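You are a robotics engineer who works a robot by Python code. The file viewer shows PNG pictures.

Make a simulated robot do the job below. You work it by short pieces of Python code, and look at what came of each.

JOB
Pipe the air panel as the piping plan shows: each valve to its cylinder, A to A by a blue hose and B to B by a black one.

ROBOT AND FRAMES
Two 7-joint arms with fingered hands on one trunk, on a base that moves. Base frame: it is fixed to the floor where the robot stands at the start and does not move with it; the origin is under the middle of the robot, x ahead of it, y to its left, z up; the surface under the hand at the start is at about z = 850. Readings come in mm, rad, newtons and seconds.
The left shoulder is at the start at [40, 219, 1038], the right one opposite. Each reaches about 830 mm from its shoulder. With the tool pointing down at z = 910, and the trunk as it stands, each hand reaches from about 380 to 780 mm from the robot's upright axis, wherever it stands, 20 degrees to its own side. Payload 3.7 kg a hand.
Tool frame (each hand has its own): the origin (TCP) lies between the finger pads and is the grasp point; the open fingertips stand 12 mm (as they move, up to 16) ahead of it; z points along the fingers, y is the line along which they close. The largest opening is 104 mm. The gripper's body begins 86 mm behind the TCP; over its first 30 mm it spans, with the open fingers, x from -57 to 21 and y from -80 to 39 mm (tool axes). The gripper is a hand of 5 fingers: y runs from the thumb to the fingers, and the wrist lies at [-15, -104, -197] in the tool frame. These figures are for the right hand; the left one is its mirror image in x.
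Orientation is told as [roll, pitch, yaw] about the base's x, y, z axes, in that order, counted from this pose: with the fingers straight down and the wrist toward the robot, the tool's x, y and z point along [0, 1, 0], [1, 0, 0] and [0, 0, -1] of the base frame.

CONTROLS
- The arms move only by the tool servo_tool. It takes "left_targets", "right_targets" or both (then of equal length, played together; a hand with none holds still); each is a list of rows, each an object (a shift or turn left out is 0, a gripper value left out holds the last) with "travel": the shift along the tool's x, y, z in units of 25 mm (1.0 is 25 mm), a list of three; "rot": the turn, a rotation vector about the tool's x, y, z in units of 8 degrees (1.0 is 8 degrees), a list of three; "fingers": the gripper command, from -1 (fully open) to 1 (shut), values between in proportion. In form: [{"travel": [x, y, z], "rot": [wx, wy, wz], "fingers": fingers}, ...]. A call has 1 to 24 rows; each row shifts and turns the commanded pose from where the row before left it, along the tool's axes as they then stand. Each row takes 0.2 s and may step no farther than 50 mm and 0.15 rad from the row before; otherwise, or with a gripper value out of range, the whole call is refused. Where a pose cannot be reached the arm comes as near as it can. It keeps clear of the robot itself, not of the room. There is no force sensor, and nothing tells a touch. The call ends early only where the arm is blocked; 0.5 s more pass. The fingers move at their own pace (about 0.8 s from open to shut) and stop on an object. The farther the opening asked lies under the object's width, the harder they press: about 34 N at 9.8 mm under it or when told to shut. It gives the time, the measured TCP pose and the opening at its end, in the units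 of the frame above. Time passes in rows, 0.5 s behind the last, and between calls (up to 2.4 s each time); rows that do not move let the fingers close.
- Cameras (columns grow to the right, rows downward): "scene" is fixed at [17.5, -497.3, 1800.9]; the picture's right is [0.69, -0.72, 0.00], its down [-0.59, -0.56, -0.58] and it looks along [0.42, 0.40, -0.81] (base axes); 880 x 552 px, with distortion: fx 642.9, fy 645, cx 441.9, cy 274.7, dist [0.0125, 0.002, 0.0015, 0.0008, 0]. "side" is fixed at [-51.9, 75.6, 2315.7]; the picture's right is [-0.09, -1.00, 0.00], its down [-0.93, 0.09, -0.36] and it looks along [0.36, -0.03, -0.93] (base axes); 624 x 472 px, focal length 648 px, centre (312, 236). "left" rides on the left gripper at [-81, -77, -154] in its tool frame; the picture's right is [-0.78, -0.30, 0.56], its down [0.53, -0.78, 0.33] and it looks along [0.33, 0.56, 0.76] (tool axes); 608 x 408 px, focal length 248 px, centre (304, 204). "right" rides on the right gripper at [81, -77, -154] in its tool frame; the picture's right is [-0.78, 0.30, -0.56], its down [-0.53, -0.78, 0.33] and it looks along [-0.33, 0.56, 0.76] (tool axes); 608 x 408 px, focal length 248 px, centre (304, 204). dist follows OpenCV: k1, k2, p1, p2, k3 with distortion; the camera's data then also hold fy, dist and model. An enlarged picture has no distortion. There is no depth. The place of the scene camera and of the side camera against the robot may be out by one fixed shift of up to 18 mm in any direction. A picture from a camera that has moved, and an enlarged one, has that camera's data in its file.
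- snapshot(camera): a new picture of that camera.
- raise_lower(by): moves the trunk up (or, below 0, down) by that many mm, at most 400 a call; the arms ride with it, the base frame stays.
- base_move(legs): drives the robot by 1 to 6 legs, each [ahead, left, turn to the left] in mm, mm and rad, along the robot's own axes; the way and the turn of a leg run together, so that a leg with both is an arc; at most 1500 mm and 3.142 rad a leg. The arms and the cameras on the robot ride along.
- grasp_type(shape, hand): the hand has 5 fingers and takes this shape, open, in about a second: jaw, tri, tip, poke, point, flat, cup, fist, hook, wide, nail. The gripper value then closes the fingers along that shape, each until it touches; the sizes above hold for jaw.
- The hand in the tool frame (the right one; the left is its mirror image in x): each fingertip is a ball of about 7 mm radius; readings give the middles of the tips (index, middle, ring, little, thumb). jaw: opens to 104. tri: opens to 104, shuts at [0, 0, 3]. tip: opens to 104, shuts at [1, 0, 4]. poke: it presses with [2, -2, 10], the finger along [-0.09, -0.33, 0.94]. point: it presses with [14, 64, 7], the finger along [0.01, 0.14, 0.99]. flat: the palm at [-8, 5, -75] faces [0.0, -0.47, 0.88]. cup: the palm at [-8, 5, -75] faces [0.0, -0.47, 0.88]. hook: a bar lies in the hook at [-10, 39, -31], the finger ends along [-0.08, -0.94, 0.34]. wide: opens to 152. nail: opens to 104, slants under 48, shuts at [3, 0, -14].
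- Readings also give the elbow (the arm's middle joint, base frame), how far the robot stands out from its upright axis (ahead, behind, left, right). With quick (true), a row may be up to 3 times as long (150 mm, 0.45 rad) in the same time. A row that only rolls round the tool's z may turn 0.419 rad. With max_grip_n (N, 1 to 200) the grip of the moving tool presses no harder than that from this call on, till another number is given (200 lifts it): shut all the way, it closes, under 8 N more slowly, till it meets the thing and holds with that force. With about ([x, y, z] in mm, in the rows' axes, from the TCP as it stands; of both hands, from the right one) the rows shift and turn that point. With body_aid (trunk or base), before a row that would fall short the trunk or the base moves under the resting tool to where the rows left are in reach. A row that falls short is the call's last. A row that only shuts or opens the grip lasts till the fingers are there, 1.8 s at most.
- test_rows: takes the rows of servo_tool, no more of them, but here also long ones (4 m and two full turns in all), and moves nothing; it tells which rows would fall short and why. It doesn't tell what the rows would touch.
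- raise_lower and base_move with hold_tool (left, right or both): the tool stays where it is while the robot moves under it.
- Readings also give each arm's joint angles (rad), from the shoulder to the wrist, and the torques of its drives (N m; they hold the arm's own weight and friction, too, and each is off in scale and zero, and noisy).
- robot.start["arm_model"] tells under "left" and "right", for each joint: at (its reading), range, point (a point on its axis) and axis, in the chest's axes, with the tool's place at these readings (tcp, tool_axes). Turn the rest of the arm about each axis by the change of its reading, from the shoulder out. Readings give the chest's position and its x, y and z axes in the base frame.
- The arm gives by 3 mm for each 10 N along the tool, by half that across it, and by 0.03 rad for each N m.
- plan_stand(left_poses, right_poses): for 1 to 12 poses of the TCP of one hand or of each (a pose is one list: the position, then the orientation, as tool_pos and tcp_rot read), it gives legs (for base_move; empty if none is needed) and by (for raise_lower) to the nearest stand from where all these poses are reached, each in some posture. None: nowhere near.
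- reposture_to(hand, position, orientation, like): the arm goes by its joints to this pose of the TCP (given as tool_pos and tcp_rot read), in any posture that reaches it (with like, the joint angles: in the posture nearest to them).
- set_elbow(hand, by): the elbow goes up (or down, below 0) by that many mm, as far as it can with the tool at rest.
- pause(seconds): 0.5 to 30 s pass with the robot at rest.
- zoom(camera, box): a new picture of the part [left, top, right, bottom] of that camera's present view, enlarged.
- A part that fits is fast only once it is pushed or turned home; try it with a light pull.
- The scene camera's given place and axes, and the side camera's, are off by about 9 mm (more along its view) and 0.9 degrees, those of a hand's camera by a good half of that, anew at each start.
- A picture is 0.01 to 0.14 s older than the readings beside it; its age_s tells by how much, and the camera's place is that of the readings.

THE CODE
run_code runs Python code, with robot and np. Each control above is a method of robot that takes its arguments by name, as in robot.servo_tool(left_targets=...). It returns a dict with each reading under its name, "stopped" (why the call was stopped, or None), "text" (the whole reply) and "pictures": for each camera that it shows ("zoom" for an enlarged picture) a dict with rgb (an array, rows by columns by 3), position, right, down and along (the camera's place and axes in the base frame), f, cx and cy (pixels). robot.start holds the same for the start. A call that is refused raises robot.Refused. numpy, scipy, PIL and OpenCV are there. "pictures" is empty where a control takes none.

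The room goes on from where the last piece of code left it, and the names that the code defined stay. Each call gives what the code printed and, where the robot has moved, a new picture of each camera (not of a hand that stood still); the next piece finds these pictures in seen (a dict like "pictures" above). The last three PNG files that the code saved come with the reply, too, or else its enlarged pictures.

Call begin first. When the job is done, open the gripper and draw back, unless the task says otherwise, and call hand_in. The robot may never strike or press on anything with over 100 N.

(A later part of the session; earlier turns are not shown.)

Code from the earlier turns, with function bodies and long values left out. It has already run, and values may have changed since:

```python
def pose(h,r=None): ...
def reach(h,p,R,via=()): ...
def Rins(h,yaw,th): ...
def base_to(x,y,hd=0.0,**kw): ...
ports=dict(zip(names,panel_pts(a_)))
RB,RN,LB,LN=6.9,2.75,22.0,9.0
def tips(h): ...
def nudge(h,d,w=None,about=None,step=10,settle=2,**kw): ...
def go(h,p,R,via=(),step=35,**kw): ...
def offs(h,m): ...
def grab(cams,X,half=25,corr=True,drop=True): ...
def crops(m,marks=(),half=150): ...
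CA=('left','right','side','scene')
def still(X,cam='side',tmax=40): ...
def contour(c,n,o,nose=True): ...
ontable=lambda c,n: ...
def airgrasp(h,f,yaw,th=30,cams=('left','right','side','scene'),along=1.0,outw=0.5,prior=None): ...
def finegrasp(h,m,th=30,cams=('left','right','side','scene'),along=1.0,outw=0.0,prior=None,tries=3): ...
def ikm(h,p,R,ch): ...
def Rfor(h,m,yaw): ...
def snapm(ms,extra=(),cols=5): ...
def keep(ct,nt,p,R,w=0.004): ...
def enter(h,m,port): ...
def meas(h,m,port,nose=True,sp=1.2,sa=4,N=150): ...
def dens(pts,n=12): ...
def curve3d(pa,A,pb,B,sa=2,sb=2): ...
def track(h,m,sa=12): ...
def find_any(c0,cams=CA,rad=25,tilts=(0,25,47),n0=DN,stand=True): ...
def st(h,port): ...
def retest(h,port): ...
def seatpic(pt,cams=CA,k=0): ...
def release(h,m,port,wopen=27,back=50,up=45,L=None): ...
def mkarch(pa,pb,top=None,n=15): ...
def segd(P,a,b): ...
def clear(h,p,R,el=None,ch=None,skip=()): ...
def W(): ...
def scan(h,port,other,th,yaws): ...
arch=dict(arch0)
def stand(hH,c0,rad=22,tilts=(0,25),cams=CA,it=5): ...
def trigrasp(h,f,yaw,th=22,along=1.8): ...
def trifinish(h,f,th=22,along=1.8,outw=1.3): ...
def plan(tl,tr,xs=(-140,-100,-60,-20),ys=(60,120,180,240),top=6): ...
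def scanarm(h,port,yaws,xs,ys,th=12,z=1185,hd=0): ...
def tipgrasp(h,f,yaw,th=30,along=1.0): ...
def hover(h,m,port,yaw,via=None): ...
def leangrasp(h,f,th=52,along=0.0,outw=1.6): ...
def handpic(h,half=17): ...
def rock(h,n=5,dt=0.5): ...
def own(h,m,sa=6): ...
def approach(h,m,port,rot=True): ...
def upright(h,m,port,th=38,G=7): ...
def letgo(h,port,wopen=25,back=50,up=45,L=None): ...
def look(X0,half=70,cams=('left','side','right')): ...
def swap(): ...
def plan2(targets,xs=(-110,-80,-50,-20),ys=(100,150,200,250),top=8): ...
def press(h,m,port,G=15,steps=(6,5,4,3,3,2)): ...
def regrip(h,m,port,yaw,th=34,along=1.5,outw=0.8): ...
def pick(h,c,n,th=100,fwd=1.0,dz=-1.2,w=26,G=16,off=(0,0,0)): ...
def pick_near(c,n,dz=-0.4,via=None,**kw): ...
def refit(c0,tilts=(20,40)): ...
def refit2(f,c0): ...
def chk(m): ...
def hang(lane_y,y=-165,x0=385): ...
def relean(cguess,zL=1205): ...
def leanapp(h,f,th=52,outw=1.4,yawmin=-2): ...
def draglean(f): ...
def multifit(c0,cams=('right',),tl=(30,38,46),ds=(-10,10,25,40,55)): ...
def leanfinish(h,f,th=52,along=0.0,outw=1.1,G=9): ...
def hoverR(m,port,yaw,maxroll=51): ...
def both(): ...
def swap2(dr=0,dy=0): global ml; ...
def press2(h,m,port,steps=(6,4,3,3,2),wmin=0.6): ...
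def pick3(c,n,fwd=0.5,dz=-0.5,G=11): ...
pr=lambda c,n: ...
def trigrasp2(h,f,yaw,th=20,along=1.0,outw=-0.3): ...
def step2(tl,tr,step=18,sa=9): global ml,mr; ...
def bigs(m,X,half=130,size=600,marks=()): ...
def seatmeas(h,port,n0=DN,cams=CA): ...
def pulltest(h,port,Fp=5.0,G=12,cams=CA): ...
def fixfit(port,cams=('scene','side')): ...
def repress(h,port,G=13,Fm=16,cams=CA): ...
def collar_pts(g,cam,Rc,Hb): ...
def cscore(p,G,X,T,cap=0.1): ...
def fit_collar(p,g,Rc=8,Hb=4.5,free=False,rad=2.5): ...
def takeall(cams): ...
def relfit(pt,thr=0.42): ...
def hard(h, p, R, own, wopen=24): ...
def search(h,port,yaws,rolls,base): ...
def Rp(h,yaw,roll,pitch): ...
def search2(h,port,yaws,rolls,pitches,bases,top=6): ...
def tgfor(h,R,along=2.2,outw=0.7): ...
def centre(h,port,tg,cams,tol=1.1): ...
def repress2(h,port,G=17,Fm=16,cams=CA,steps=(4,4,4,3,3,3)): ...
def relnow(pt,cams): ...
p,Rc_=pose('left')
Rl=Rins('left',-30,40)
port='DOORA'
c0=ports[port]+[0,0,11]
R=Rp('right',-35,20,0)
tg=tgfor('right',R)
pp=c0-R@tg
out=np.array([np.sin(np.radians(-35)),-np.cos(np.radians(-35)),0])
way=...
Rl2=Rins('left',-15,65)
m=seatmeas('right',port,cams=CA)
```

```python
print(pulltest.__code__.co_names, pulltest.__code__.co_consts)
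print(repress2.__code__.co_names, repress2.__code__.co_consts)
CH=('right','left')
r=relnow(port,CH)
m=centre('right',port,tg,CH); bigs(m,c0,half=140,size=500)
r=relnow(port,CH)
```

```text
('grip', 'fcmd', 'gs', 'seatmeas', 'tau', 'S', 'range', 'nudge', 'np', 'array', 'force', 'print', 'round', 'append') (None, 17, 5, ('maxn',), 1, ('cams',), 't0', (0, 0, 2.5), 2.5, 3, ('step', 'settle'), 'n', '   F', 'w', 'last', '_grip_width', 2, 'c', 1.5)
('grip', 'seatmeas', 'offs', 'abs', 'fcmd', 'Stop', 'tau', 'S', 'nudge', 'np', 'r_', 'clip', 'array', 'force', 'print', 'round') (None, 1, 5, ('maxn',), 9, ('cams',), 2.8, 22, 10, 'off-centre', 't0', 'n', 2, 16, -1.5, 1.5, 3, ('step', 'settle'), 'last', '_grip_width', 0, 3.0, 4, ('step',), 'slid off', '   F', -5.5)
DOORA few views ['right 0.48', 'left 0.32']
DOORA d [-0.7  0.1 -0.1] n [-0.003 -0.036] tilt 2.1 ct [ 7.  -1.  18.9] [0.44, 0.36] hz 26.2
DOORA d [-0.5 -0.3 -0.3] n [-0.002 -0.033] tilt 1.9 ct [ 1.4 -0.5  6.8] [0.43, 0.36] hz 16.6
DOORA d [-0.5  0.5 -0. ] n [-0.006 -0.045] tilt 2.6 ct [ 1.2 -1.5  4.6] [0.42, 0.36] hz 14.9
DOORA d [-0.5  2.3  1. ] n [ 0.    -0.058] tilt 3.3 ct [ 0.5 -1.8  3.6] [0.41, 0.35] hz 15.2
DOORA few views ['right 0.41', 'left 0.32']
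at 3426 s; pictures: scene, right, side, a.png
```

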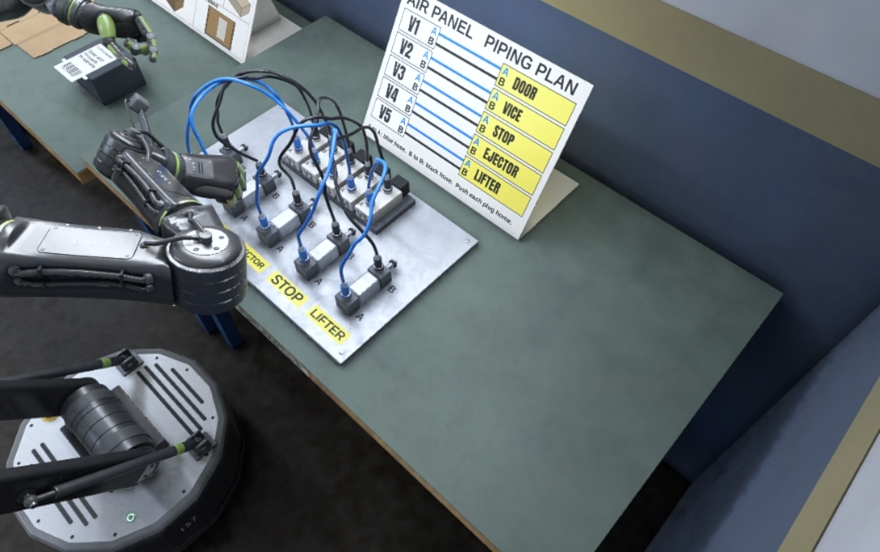

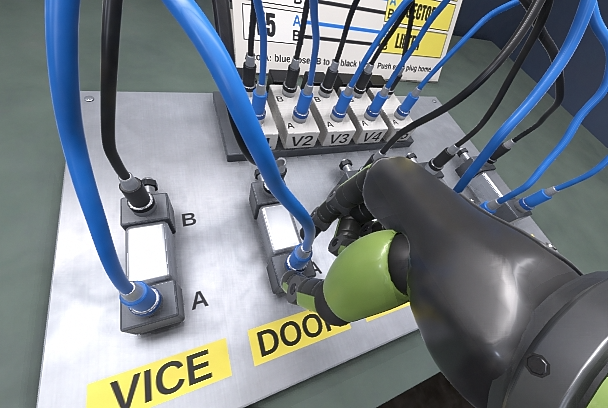

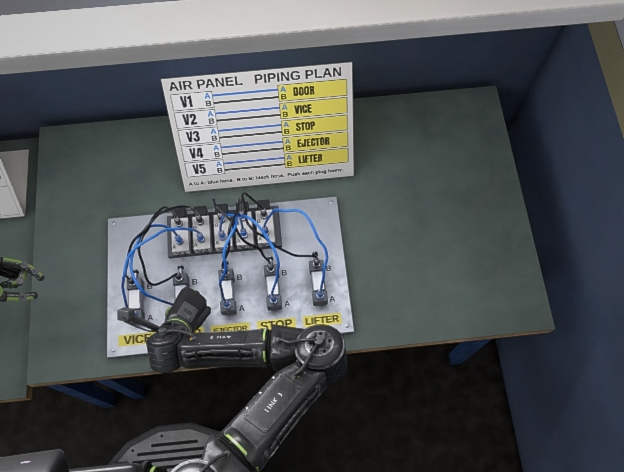

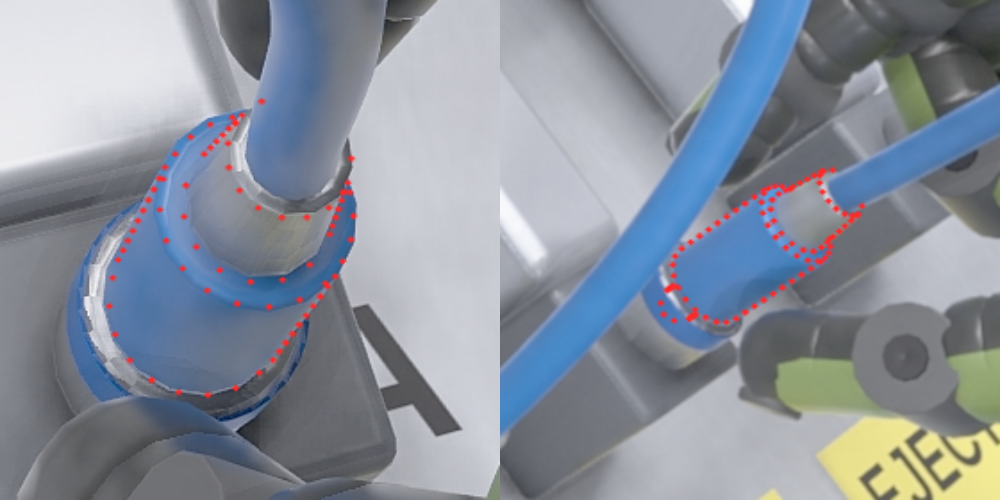

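```python
p,Rc_=pose('right'); print(p,pp,'tg',tg)
print('nominal plug in tool',Rc_.T@(c0-p))
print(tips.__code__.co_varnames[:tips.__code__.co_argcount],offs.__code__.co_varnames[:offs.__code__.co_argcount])
m=seatmeas('right',port,cams=CA); bigs(m,c0,half=140,size=500)
print(offs('right',m))
```

```text
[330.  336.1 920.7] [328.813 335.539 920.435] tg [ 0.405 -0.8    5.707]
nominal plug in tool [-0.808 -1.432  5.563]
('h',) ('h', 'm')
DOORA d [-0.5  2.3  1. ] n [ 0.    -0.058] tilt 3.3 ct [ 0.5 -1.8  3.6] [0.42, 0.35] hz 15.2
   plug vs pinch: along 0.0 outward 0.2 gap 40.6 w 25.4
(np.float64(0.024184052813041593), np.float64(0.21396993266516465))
at 3426 s; pictures: a.png
```

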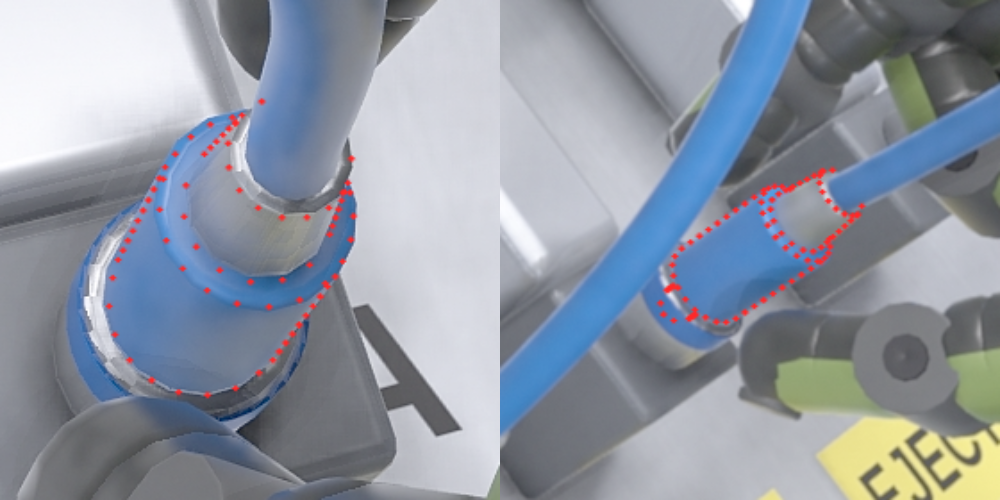

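```python
e=Rc_@(np.array([-0.15,-1.6,4.6])-tg); print(e)
nudge('right',e,step=2,settle=3)
res=pulltest('right',port,Fp=5.0,G=12,cams=CH)
m=seatmeas('right',port,cams=CH); bigs(m,c0,half=140,size=500)
```

```text
[-1.174 -0.282  0.846]
w 6.3 tips [0.3, 10.0, 3.5] [-0.8, -11.8, 2.5] pos [326.9, 335.9, 919.4]
DOORA d [-0.6  0.8  0.3] n [ 0.015 -0.036] tilt 2.2 ct [1.5 0.4 5.1] [0.41, 0.35] hz 15.6
DOORA d [-0.8  0.  -0.5] n [ 0.002 -0.014] tilt 0.8 ct [0.6 1.3 6.6] [0.4, 0.34] hz 16.5
   F [-1.4  0.   7.1] w 6.1
DOORA d [-0.8  0.1 -0.5] n [-0.001 -0.01 ] tilt 0.6 ct [0.7 1.2 6.6] [0.4, 0.34] hz 16.5
at 3431 s; pictures: scene, right, side, a.png
```

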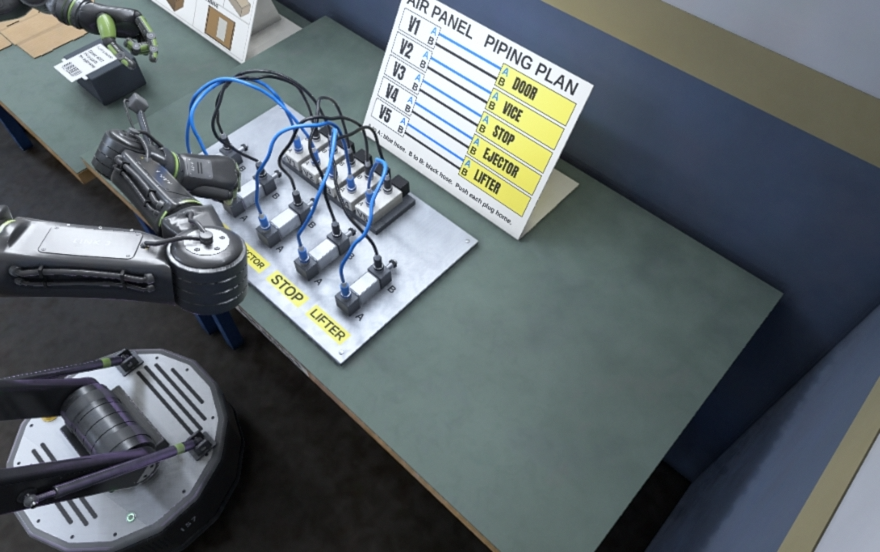

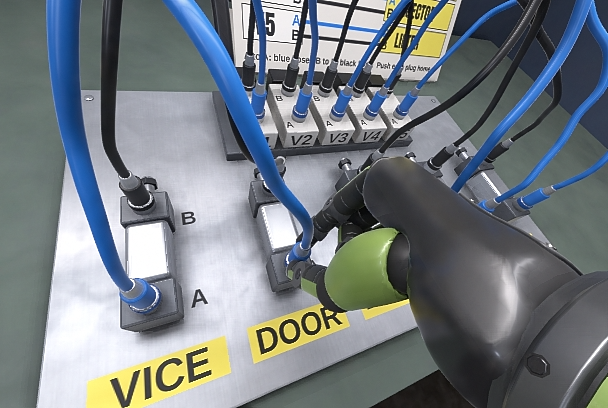

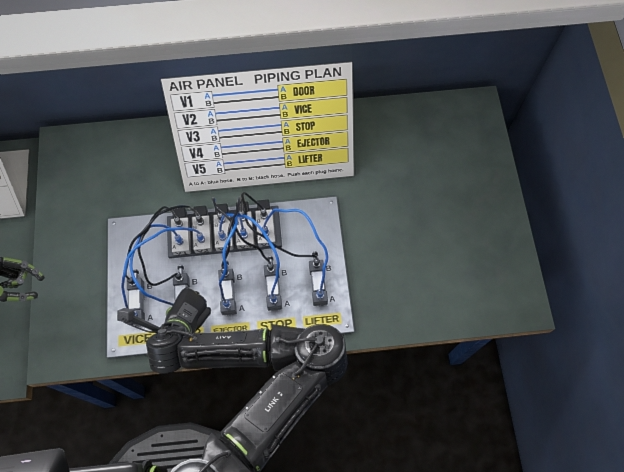

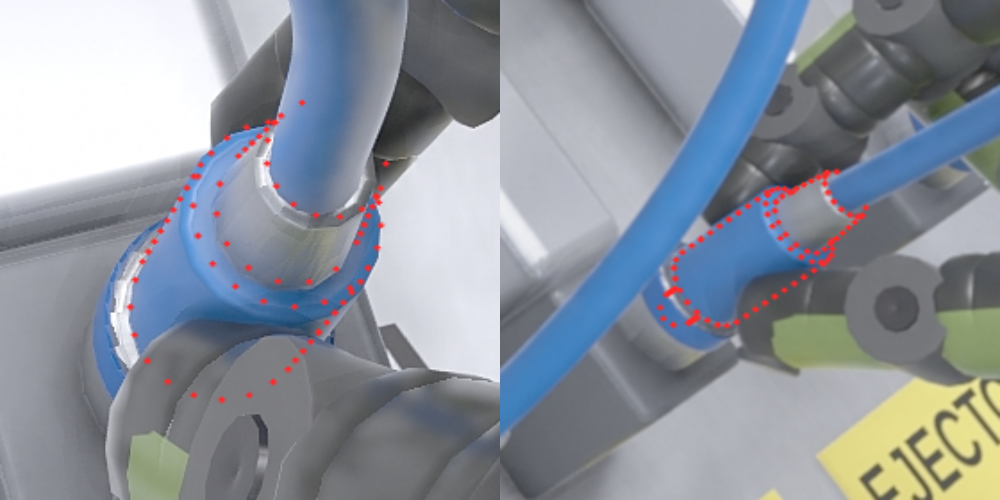

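```python
nudge('right',np.array([0,0,-2.5]),step=2.5,settle=3)
m=repress2('right',port,cams=CH,Fm=15); bigs(m,c0,half=140,size=500)
```

```text
DOORA d [-0.4  1.4  0.5] n [ 0.012 -0.046] tilt 2.7 ct [1.3 0.8 5.6] [0.41, 0.35] hz 16.3
   plug vs pinch: along 1.3 outward 1.4 gap 22.1 w 4.8
DOORA d [-0.1  1.3  0.5] n [ 0.003 -0.049] tilt 2.8 ct [1.5 0.4 5.1] [0.4, 0.35] hz 15.7
   F [ 0.5 -0.9 -3.9]
   plug vs pinch: along 1.0 outward 1.8 gap 22.3 w 5.1
DOORA d [ 0.8 -0.1 -1. ] n [-0.029 -0.055] tilt 3.6 ct [2.8 1.  4.5] [0.41, 0.25] hz 13.2
   F [  2.5  -0.8 -10.5]
   plug vs pinch: along -0.0 outward 1.8 gap 20.9 w 5.3
DOORA d [0.3 0.3 0.7] n [-0.006 -0.026] tilt 1.5 ct [3.7 0.1 2.2] [0.41, 0.35] hz 12.5
   F [  1.8  -0.3 -15.8]
   plug vs pinch: along -2.1 outward 1.3 gap 20.5 w 5.1
at 3437 s; pictures: scene, right, side, a.png
```

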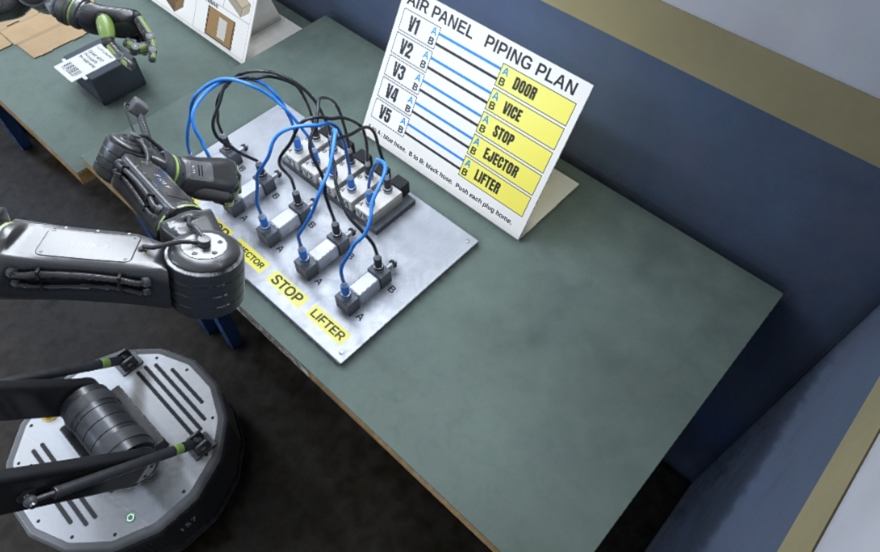

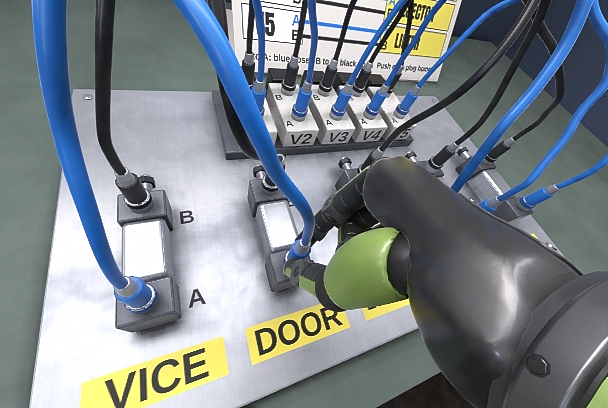

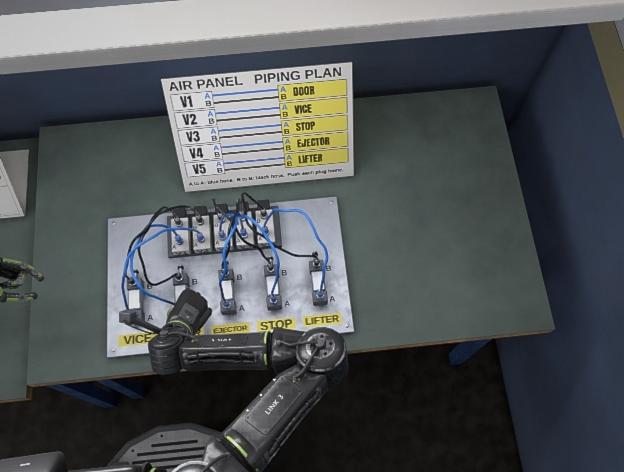

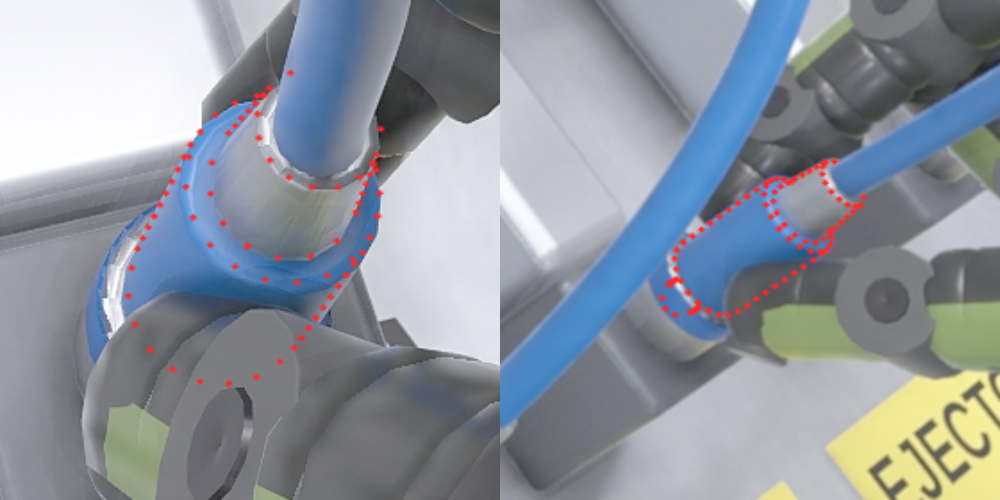

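```python
letgo('right',port,wopen=25,back=25,up=30,L=tuple(out))
p,Rc_=pose('right'); print(p)
go('right',way[1],R,via=[(way[3],R),(way[2],R)],step=18)
# plan DOORB
port='DOORB'; c0=ports[port]+[0,0,11]
RB=Rp('right',0,15,0); tgB=tgfor('right',RB); ppB=c0-RB@tgB
outB=np.array([0,-1.,0])
wayB=[ppB+outB*25+[0,0,270],ppB+outB*28+[0,0,220],ppB+outB*28+[0,0,180],ppB+outB*28+[0,0,150],ppB+outB*28+[0,0,120],ppB+outB*25+[0,0,70],ppB+outB*22+[0,0,30],ppB+outB*12+[0,0,8],ppB]
for w in wayB:
    print(w.round(),clear('right',w,RB)[0][:3],hard('right',w,RB,port))
print(reach('right',wayB[-1],RB,via=[(w,RB) for w in wayB[:-1]]))
r=relnow('DOORA',CA)
```

```text
rest [ 1.1 -1.7 -3. ]
[315.1 314.8 945.9]
[ 405.  312. 1191.] [(71, 'middle', 'V2A'), (85, 'index', 'V2A'), (85, 'thumb', 'V2A')] [(244, 'index', 'V1A'), (244, 'index', 'V2A')]
[ 405.  309. 1141.] [(31, 'middle', 'V2A'), (40, 'ring', 'V2A'), (47, 'index', 'V2A')] [(196, 'index', 'V1A'), (197, 'index', 'V2A')]
[ 405.  309. 1101.] [(4, 'ring', 'V2A'), (9, 'middle', 'V2A'), (23, 'index', 'V2A')] [(159, 'index', 'V1A'), (159, 'index', 'V2A')]
[ 405.  309. 1071.] [(-6, 'middle', 'V2A'), (-6, 'ring', 'V2A'), (2, 'knuck', 'V2A')] [(132, 'index', 'V1A'), (133, 'index', 'V2A')]
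[ 405.  309. 1041.] [(-20, 'knuck', 'V2A'), (-7, 'index', 'V2A'), (-3, 'middle', 'V2A')] [(107, 'index', 'V1A'), (107, 'index', 'V2A')]
[405. 312. 991.] [(-2, 'knuck', 'V2A'), (10, 'palm', 'V2A'), (10, 'palm', 'V4A')] [(69, 'thumb', 'DOORA'), (71, 'index', 'V1A')]
[405. 315. 951.] [(10, 'wrist', 'V4A'), (12, 'palm', 'V4B'), (13, 'thumb', 'V1B')] [(45, 'curl', 'EJECTORB'), (47, 'thumb', 'DOORA')]
[405. 325. 929.] [(10, 'wrist', 'V4A'), (11, 'thumb', 'V1B'), (14, 'palm', 'V4B')] [(35, 'curl', 'EJECTORB'), (36, 'index2', 'V1A')]
[405. 337. 921.] [(9, 'thumb', 'V1B'), (15, 'thumbbase', 'V1B'), (18, 'wrist', 'V4A')] [(30, 'index2', 'V1A'), (31, 'index', 'V1A')]
(True, 'every row is in reach\nright fingertips at the last pose, as now bent (base frame): [[424.0, 338.0, 919.0], [400.0, 316.0, 967.0], [397.0, 299.0, 970.0], [396.0, 286.0, 973.0], [383.0, 338.0, 920.0]]')
Traceback (most recent call last):
  File "code19", line 55, in f
    c,n=un(x); return -np.mean([escore(p,G,c,n,nose) for p,G in zip(ps,Gs)])+0.003*((x/sd)**2).sum()+(prior(c,n) if prior else 0)
                                ~~~~~~^^^^^^^^^^^^^^
  File "code78", line 39, in escore
    X,T,W=contour(c,n,p['position'],nose); k=len(X)
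          ~~~~~~~^^^^^^^^^^^^^^^^^^^^^^^^
  File "code81", line 13, in contour
    line(-h+1,h-1,RB,RB,10,wl)
    ~~~~^^^^^^^^^^^^^^^^^^^^^^
  File "code81", line 6, in line
    t=np.linspace(0,1,k); rr=r0+(r1-r0)*t
                                ~~~~~~~^~
ValueError: operands could not be broadcast together with shapes (3,3) (10,)
at 3444 s; pictures: scene, right, side, 7520_zoom.png, 7521_zoom.png, 7522_zoom.png
```

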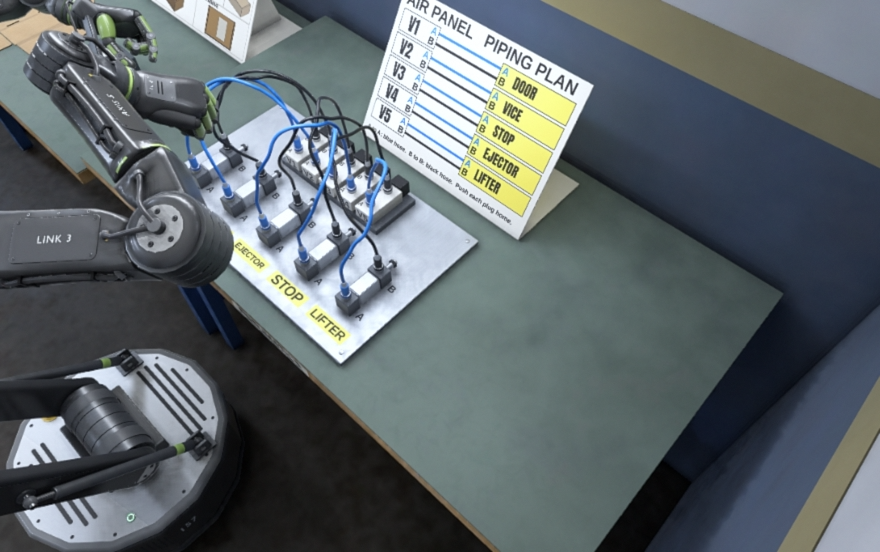

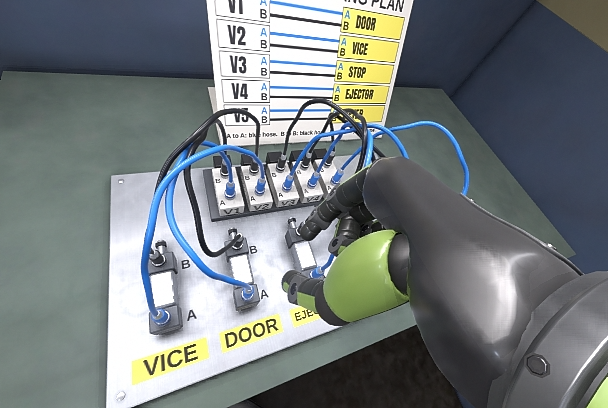

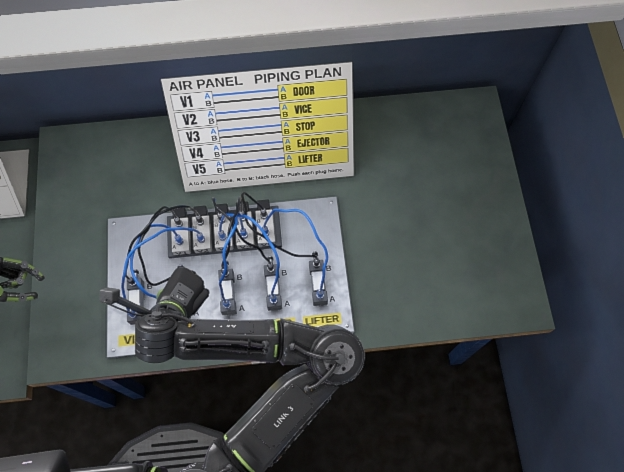

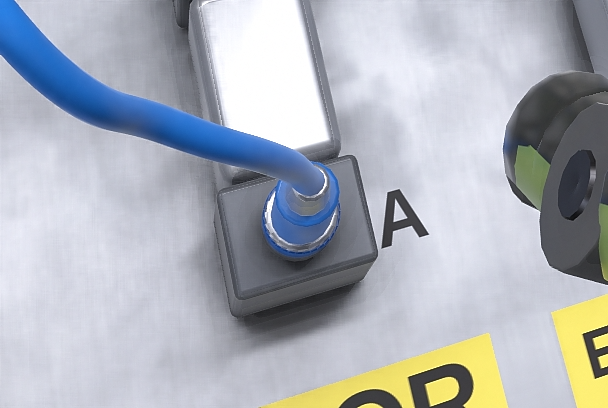

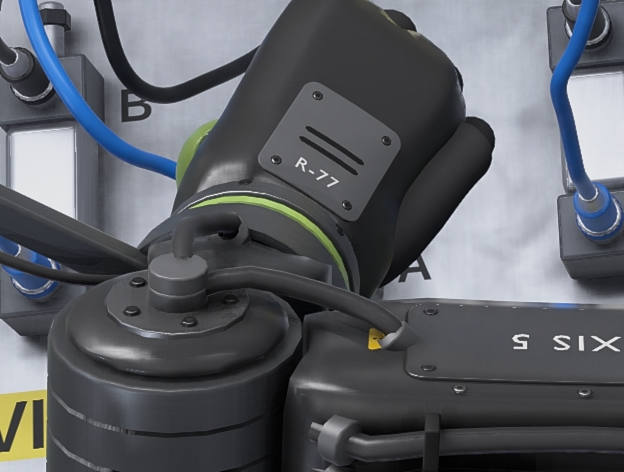

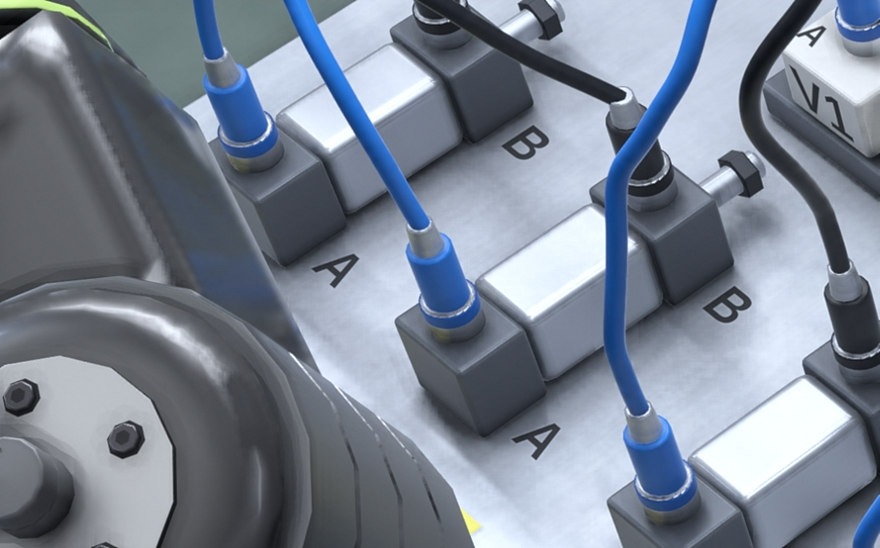

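```python
import linecache,re
RdB=RB.copy()
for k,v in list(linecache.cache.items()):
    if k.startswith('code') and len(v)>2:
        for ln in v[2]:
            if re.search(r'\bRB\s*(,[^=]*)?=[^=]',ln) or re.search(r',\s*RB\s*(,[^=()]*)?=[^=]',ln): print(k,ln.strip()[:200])
print(LB,LN)
```

```text
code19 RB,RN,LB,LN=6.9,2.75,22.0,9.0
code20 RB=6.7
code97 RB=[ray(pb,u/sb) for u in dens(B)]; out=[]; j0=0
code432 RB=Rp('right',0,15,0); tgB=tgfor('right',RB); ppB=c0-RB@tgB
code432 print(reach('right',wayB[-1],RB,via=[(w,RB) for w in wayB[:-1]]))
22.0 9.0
at 3444 s; pictures: none, as the robot has not moved
```

```python
RB=6.7
r2=fixfit('V2B')
r=relnow('DOORA',('left','right','scene'))
```

```text
V2B fixed cams [-0.1  -0.   -0.24] n [-0.002 -0.004] tilt 0.3 0.41 ['scene', 'side']
DOORA     dz -0.24 tilt 1.8 s 0.36 ['left 0.33', 'right 0.44', 'scene 0.47']
at 3444 s; pictures: 7526_zoom.png, 7527_zoom.png, 7528_zoom.png
```

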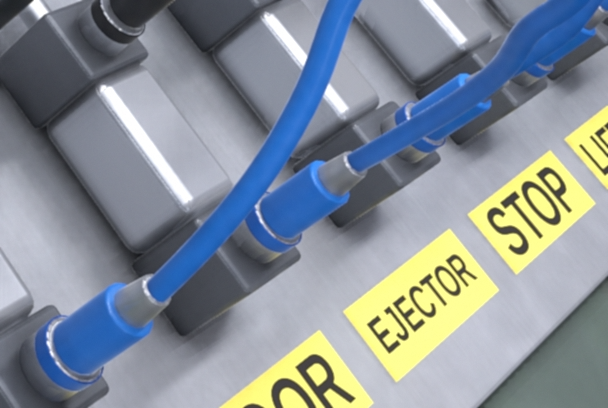

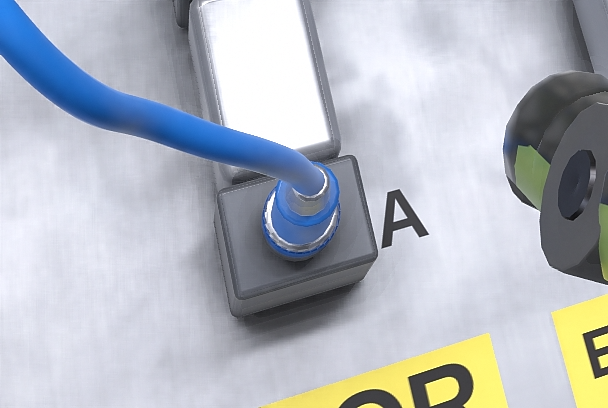

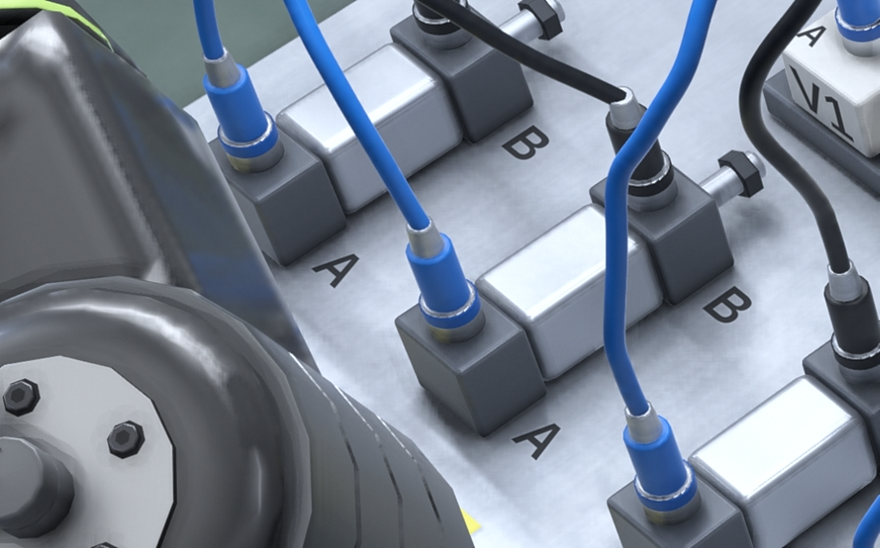

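```python
a=np.array(arch['V2A']); arch['V2A']=np.vstack([[[492,285,941],[490,291,985],[478,308,1030]],a[3:]])
port='DOORB'; c0=ports[port]+[0,0,11]
for yaw,roll in [(0,15),(-10,18),(8,12)]:
    RdB=Rp('right',yaw,roll,0); tgB=tgfor('right',RdB); ppB=c0-RdB@tgB
    outB=np.array([np.sin(np.radians(yaw)),-np.cos(np.radians(yaw)),0])
    wayB=[ppB+outB*15+[-30,0,220],ppB+outB*15+[-25,0,180],ppB+outB*15+[-20,0,150],ppB+outB*15+[-15,0,120],ppB+outB*18+[-5,0,70],ppB+outB*20+[0,0,30],ppB+outB*12+[0,0,8],ppB]
    print(yaw,roll)
    for w in wayB:
        print(w.round(),clear('right',w,RdB)[0][:3],hard('right',w,RdB,port))
import cv2
from PIL import Image
pic=robot.snapshot(camera='right')['pictures']['right']
```

```text
0 15
[ 375.  322. 1141.] [(62, 'index', 'V2A'), (67, 'middle', 'V2A'), (77, 'index', 'V1B')] [(194, 'thumb', 'DOORA'), (202, 'index', 'DOORA')]
[ 380.  322. 1101.] [(34, 'index', 'V2A'), (42, 'middle', 'V2A'), (51, 'index', 'V1B')] [(156, 'thumb', 'DOORA'), (166, 'index', 'DOORA')]
[ 385.  322. 1071.] [(22, 'index', 'V2A'), (34, 'middle', 'V2A'), (42, 'index', 'V1B')] [(128, 'thumb', 'DOORA'), (141, 'index', 'V1A')]
[ 390.  322. 1041.] [(14, 'index', 'V2A'), (26, 'middle', 'V2A'), (34, 'knuck', 'V4A')] [(101, 'thumb', 'DOORA'), (114, 'index', 'V1A')]
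[400. 319. 991.] [(14, 'index', 'V2A'), (17, 'palm', 'V4A'), (21, 'knuck', 'V2A')] [(64, 'thumb', 'DOORA'), (73, 'index', 'V1A')]
[405. 317. 951.] [(11, 'wrist', 'V4A'), (12, 'thumb', 'V1B'), (14, 'palm', 'V4B')] [(46, 'curl', 'EJECTORB'), (46, 'thumb', 'DOORA')]
[405. 325. 929.] [(10, 'wrist', 'V4A'), (11, 'thumb', 'V1B'), (14, 'palm', 'V4B')] [(35, 'curl', 'EJECTORB'), (36, 'index2', 'V1A')]
[405. 337. 921.] [(9, 'thumb', 'V1B'), (15, 'thumbbase', 'V1B'), (18, 'wrist', 'V4A')] [(30, 'index2', 'V1A'), (31, 'index', 'V1A')]
-10 18
[ 372.  322. 1140.] [(65, 'index', 'V2A'), (71, 'middle', 'V2A'), (80, 'index', 'V1B')] [(194, 'thumb', 'DOORA'), (202, 'index', 'DOORA')]
[ 377.  322. 1100.] [(37, 'index', 'V2A'), (48, 'middle', 'V2A'), (53, 'ring', 'V4A')] [(155, 'thumb', 'DOORA'), (166, 'index', 'DOORA')]
[ 382.  322. 1070.] [(28, 'index', 'V2A'), (39, 'ring', 'V4A'), (41, 'middle', 'V2A')] [(127, 'thumb', 'DOORA'), (140, 'index', 'DOORA')]
[ 387.  322. 1040.] [(23, 'index', 'V2A'), (24, 'knuck', 'V4A'), (35, 'knuck', 'V4B')] [(99, 'thumb', 'DOORA'), (116, 'index', 'V1A')]
[397. 319. 990.] [(17, 'knuck', 'V4B'), (17, 'palm', 'V4A'), (21, 'index', 'V2A')] [(61, 'thumb', 'DOORA'), (73, 'curl', 'EJECTORB')]
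[401. 317. 950.] [(10, 'palm', 'V4A'), (11, 'knuck', 'V4B'), (11, 'thumb', 'V1B')] [(36, 'curl', 'EJECTORB'), (42, 'thumb', 'DOORA')]
[403. 325. 928.] [(11, 'thumb', 'V1B'), (13, 'knuck', 'V4B'), (13, 'palm', 'V4B')] [(24, 'curl', 'EJECTORB'), (34, 'thumb', 'DOORA')]
[405. 337. 920.] [(8, 'thumb', 'V1B'), (12, 'thumbbase', 'V1B'), (18, 'cam', 'V1A')] [(31, 'curl', 'EJECTORB'), (31, 'thumb', 'DOORA')]
8 12
[ 378.  322. 1141.] [(60, 'index', 'V2A'), (64, 'middle', 'V2A'), (74, 'index', 'V1B')] [(195, 'thumb', 'DOORA'), (203, 'index', 'DOORA')]
[ 383.  322. 1101.] [(31, 'index', 'V2A'), (38, 'middle', 'V2A'), (47, 'index', 'V1B')] [(156, 'thumb', 'DOORA'), (167, 'index', 'DOORA')]
[ 388.  322. 1071.] [(17, 'index', 'V2A'), (28, 'middle', 'V2A'), (38, 'index', 'V1B')] [(128, 'thumb', 'DOORA'), (140, 'index', 'V1A')]
[ 393.  322. 1041.] [(7, 'index', 'V2A'), (17, 'middle', 'V2A'), (33, 'ring', 'V2A')] [(102, 'thumb', 'DOORA'), (112, 'index', 'V1A')]
[403. 320. 991.] [(12, 'knuck', 'V2A'), (13, 'index', 'V2A'), (13, 'middle', 'V2A')] [(66, 'thumb', 'DOORA'), (70, 'index', 'V1A')]
[408. 318. 951.] [(10, 'wrist', 'V4A'), (12, 'thumb', 'V1B'), (15, 'knuck', 'V2A')] [(46, 'index', 'V1A'), (49, 'curl', 'V2A')]
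[407. 325. 929.] [(11, 'thumb', 'V1B'), (11, 'wrist', 'V4A'), (18, 'index', 'V1B')] [(34, 'index', 'V1A'), (34, 'index2', 'V1A')]
[405. 337. 921.] [(9, 'thumb', 'V1B'), (17, 'thumbbase', 'V1B'), (19, 'wrist', 'V4A')] [(31, 'index2', 'V1A'), (32, 'index', 'V1A')]
at 3444 s; pictures: none, as the robot has not moved
```

```python
yaw,roll=-3,16
R=Rp('right',yaw,roll,0); tg=tgfor('right',R); pp=c0-R@tg
outB=np.array([np.sin(np.radians(yaw)),-np.cos(np.radians(yaw)),0])
wayB=[pp+outB*15+[-30,0,220],pp+outB*15+[-25,0,180],pp+outB*15+[-20,0,150],pp+outB*15+[-15,0,120],pp+outB*18+[-5,0,70],pp+outB*20+[0,0,30],pp+outB*12+[0,0,8],pp]
print(reach('right',wayB[-1],R,via=[(w,R) for w in wayB[:-1]])[0])
go('right',wayB[0],R,step=20)
go('right',wayB[4],R,via=[(w,R) for w in wayB[1:4]],step=16)
print(pose('right')[0])
```

```text
True
[399.5 321.4 989. ]
at 3448 s; pictures: scene, right, side
```

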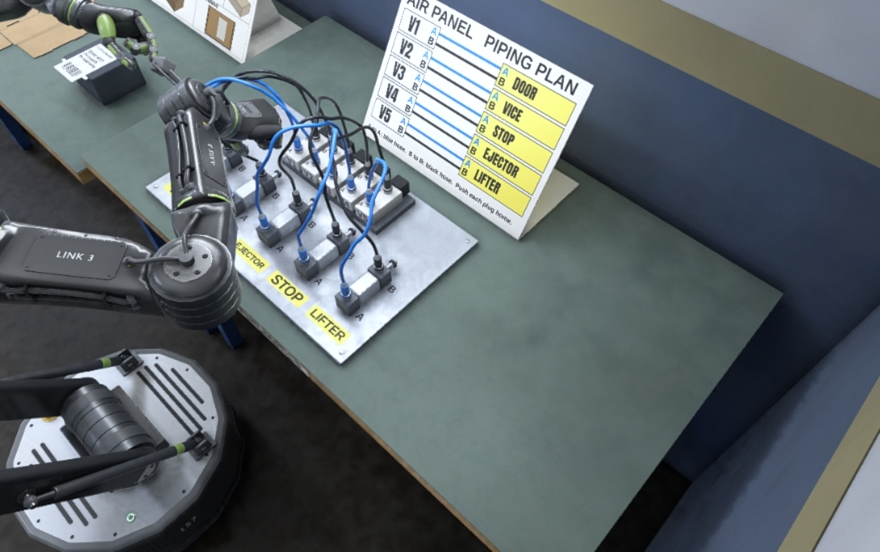

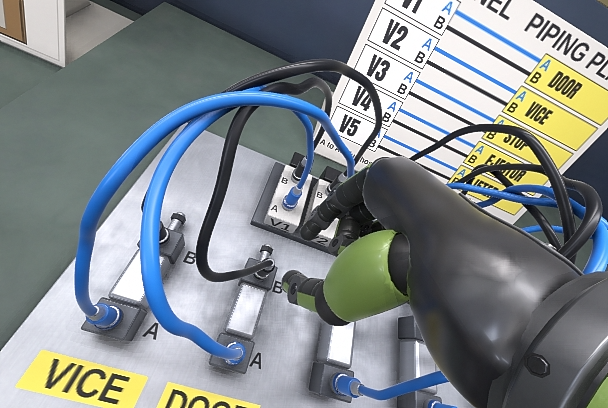

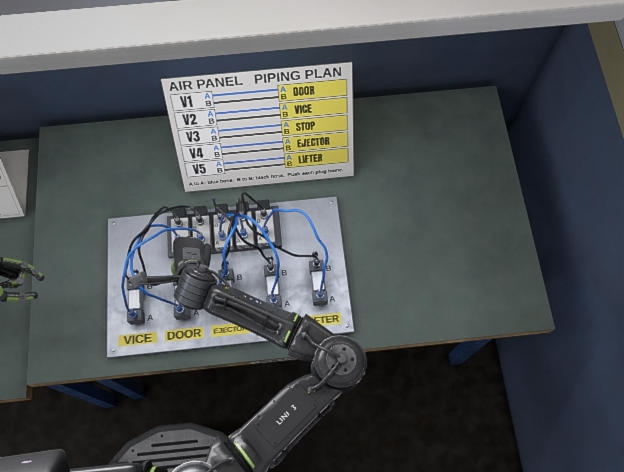

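```python
go('right',wayB[6],R,via=[(wayB[5],R)],step=8)
print(pose('right')[0])
m=seatmeas('right',port,cams=CA); bigs(m,c0,half=140,size=500)
```

```text
[400.6 325.4 928.6]
DOORB d [-1.6 -1.6  0.8] n [0.036 0.041] tilt 3.1 ct [ 9.8  1.  15.9] [0.33, 0.33, 0.23] hz 24.3
at 3450 s; pictures: scene, right, side, a.png
```

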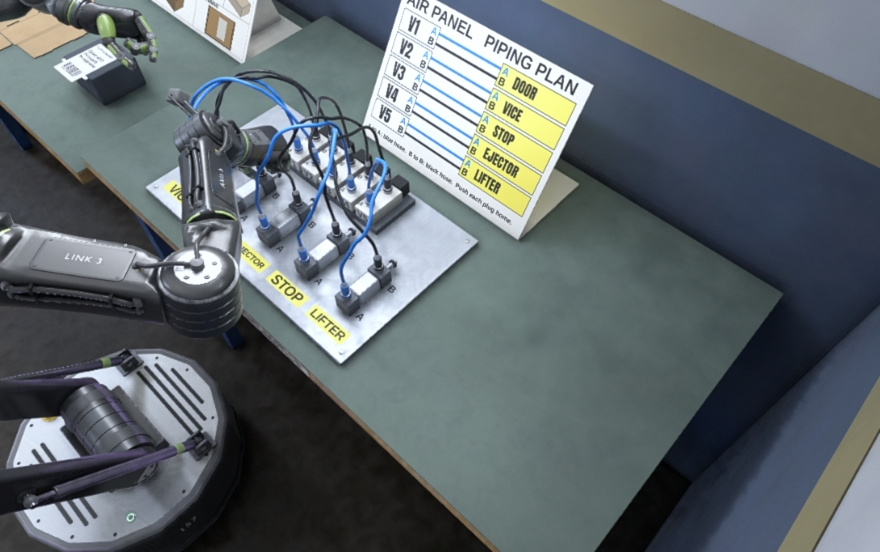

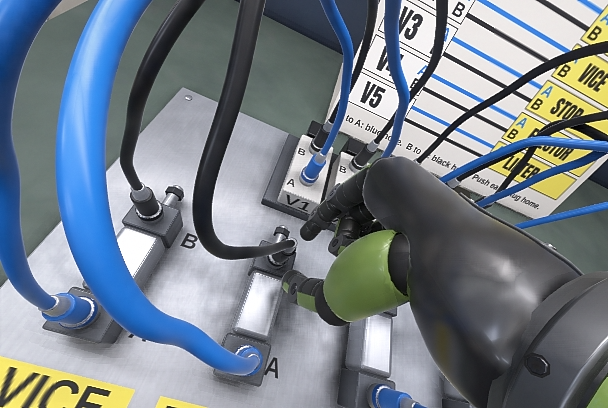

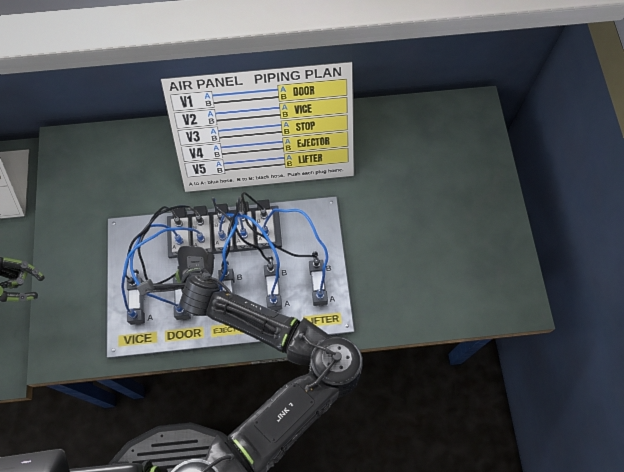

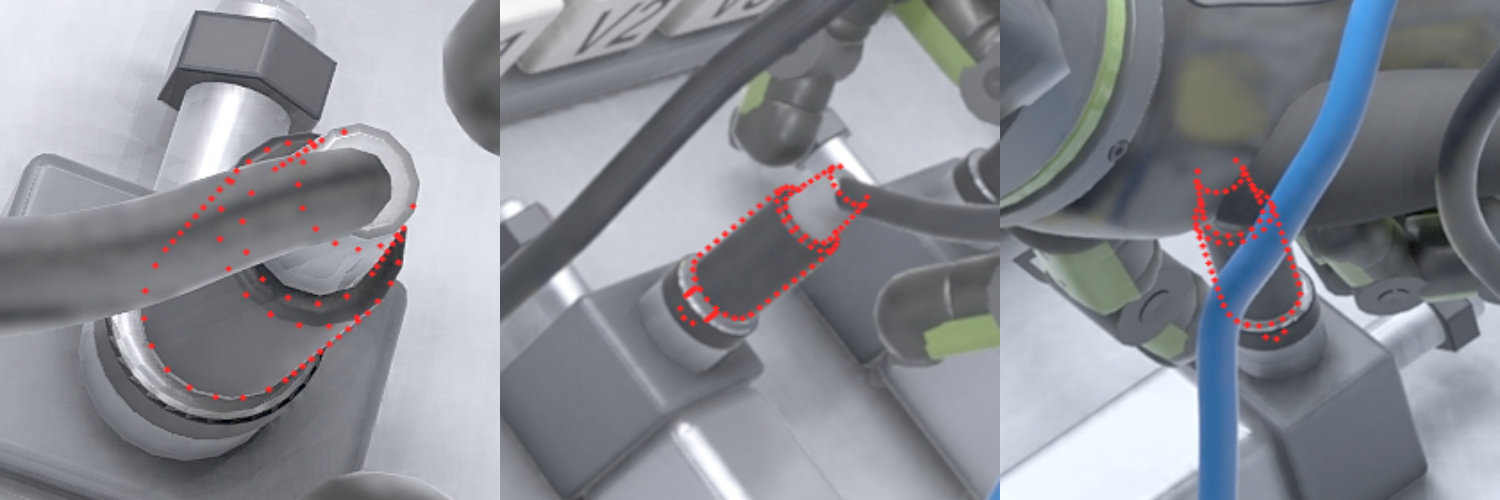

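```python
m=centre('right',port,tg,('right','left','scene')); bigs(m,c0,half=140,size=500); print(offs('right',m)); p,Rc_=pose('right'); print(p,pp,Rc_.T@(c0-p))
```

```text
DOORB d [-1.6 -1.5  1. ] n [0.039 0.041] tilt 3.2 ct [ 9.9  0.9 15.7] [0.33, 0.33, 0.22] hz 24.3
DOORB d [-0.2 -0.6  0.7] n [0.002 0.042] tilt 2.4 ct [ 1.4 -1.   5.7] [0.43, 0.1, 0.25] hz 16.7
   plug vs pinch: along 2.0 outward 2.0 gap 40.8 w 27.9
(np.float64(2.026049384992047), np.float64(2.0042203539382637))
[404.7 336.1 921.4] [405.109 336.938 920.541] [ 1.122 -0.4    6.777]
at 3452 s; pictures: scene, right, side, a.png
```

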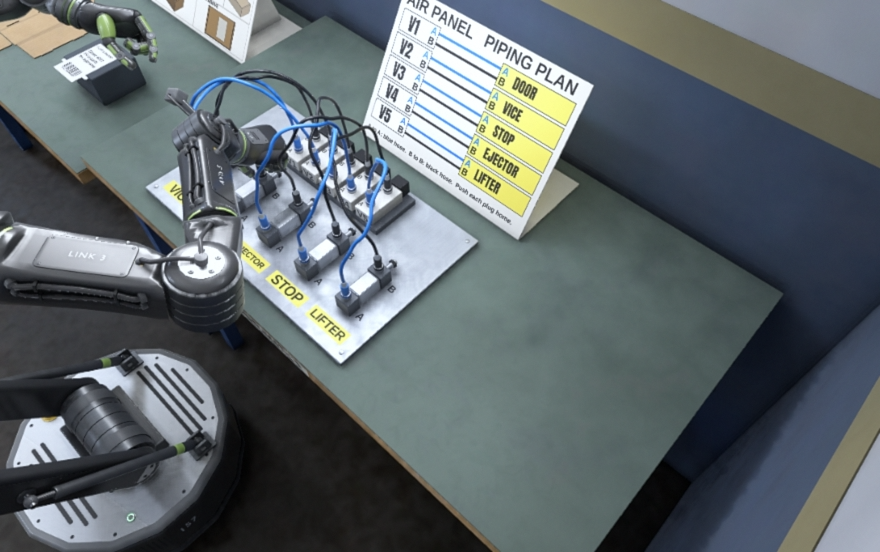

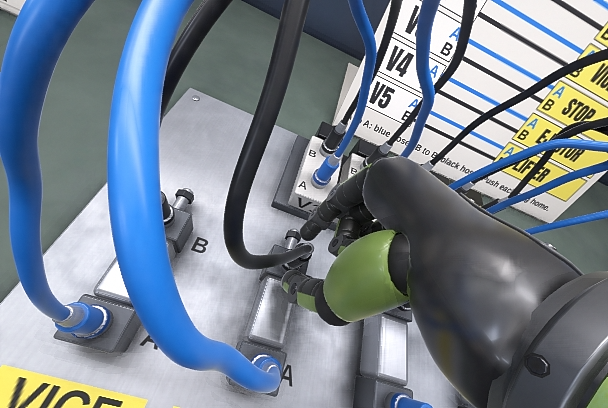

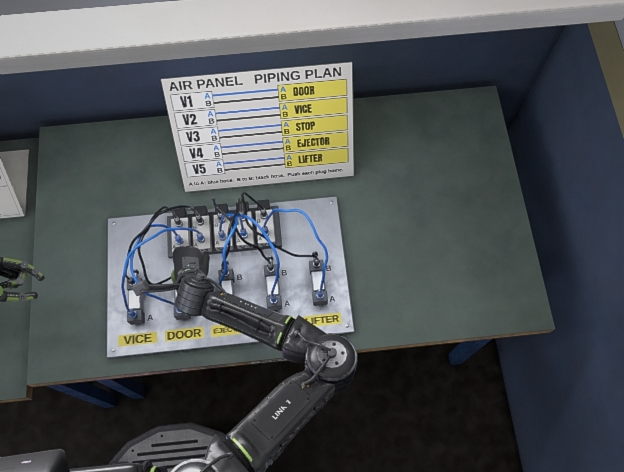

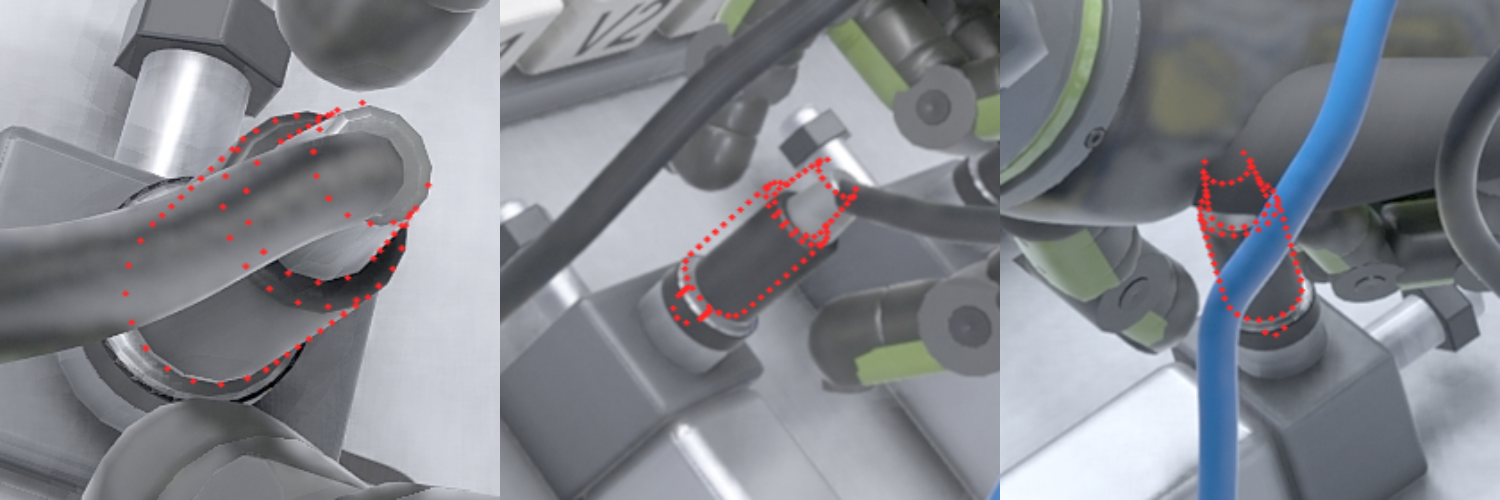

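```python
e=Rc_@(np.array([1.3,-0.7,6.1])-tg); print(e,tg)
nudge('right',e,step=2,settle=3)
m=repress2('right',port,cams=('right','scene'),Fm=15); bigs(m,c0,half=140,size=500)
```

```text
[ 0.141  0.808 -0.172] [ 0.566 -0.8    5.708]
DOORB d [-0.9 -1.3  1.3] n [0.011 0.054] tilt 3.2 ct [ 0.5 -1.   5.3] [0.38, 0.22] hz 17.3
   plug vs pinch: along 1.5 outward 0.2 gap 22.4 w 7.3
DOORB d [ 0.4 -0.1  1.2] n [-0.022  0.036] tilt 2.4 ct [ 0.9 -0.8  4.5] [0.36, 0.21] hz 16.3
   F [ 2.7  1.4 -5.9]
   plug vs pinch: along 1.5 outward 0.5 gap 20.2 w 7.9
DOORB d [ 0.7  1.5 -0.5] n [-0.052 -0.054] tilt 4.3 ct [-0.3 -1.   5. ] [0.33, 0.21] hz 15.4
   F [ 1.   1.8 -8.9]
   plug vs pinch: along 1.7 outward -1.0 gap 21.1 w 7.8
DOORB d [-0.5  0.  -0.3] n [-0.006 -0.019] tilt 1.2 ct [ 0.8 -0.9  3.4] [0.35, 0.22] hz 13.8
   F [  2.    1.7 -14. ]
   plug vs pinch: along -0.1 outward -0.5 gap 21.1 w 7.8
DOORB d [ 0.4  0.4 -0.3] n [ 0.    -0.029] tilt 1.7 ct [ 0.5 -0.7  3.6] [0.35, 0.21] hz 13.9
   F [  1.9   2.2 -16.7]
   plug vs pinch: along 0.1 outward -0.7 gap 21.1 w 7.9
at 3459 s; pictures: scene, right, side, a.png
```

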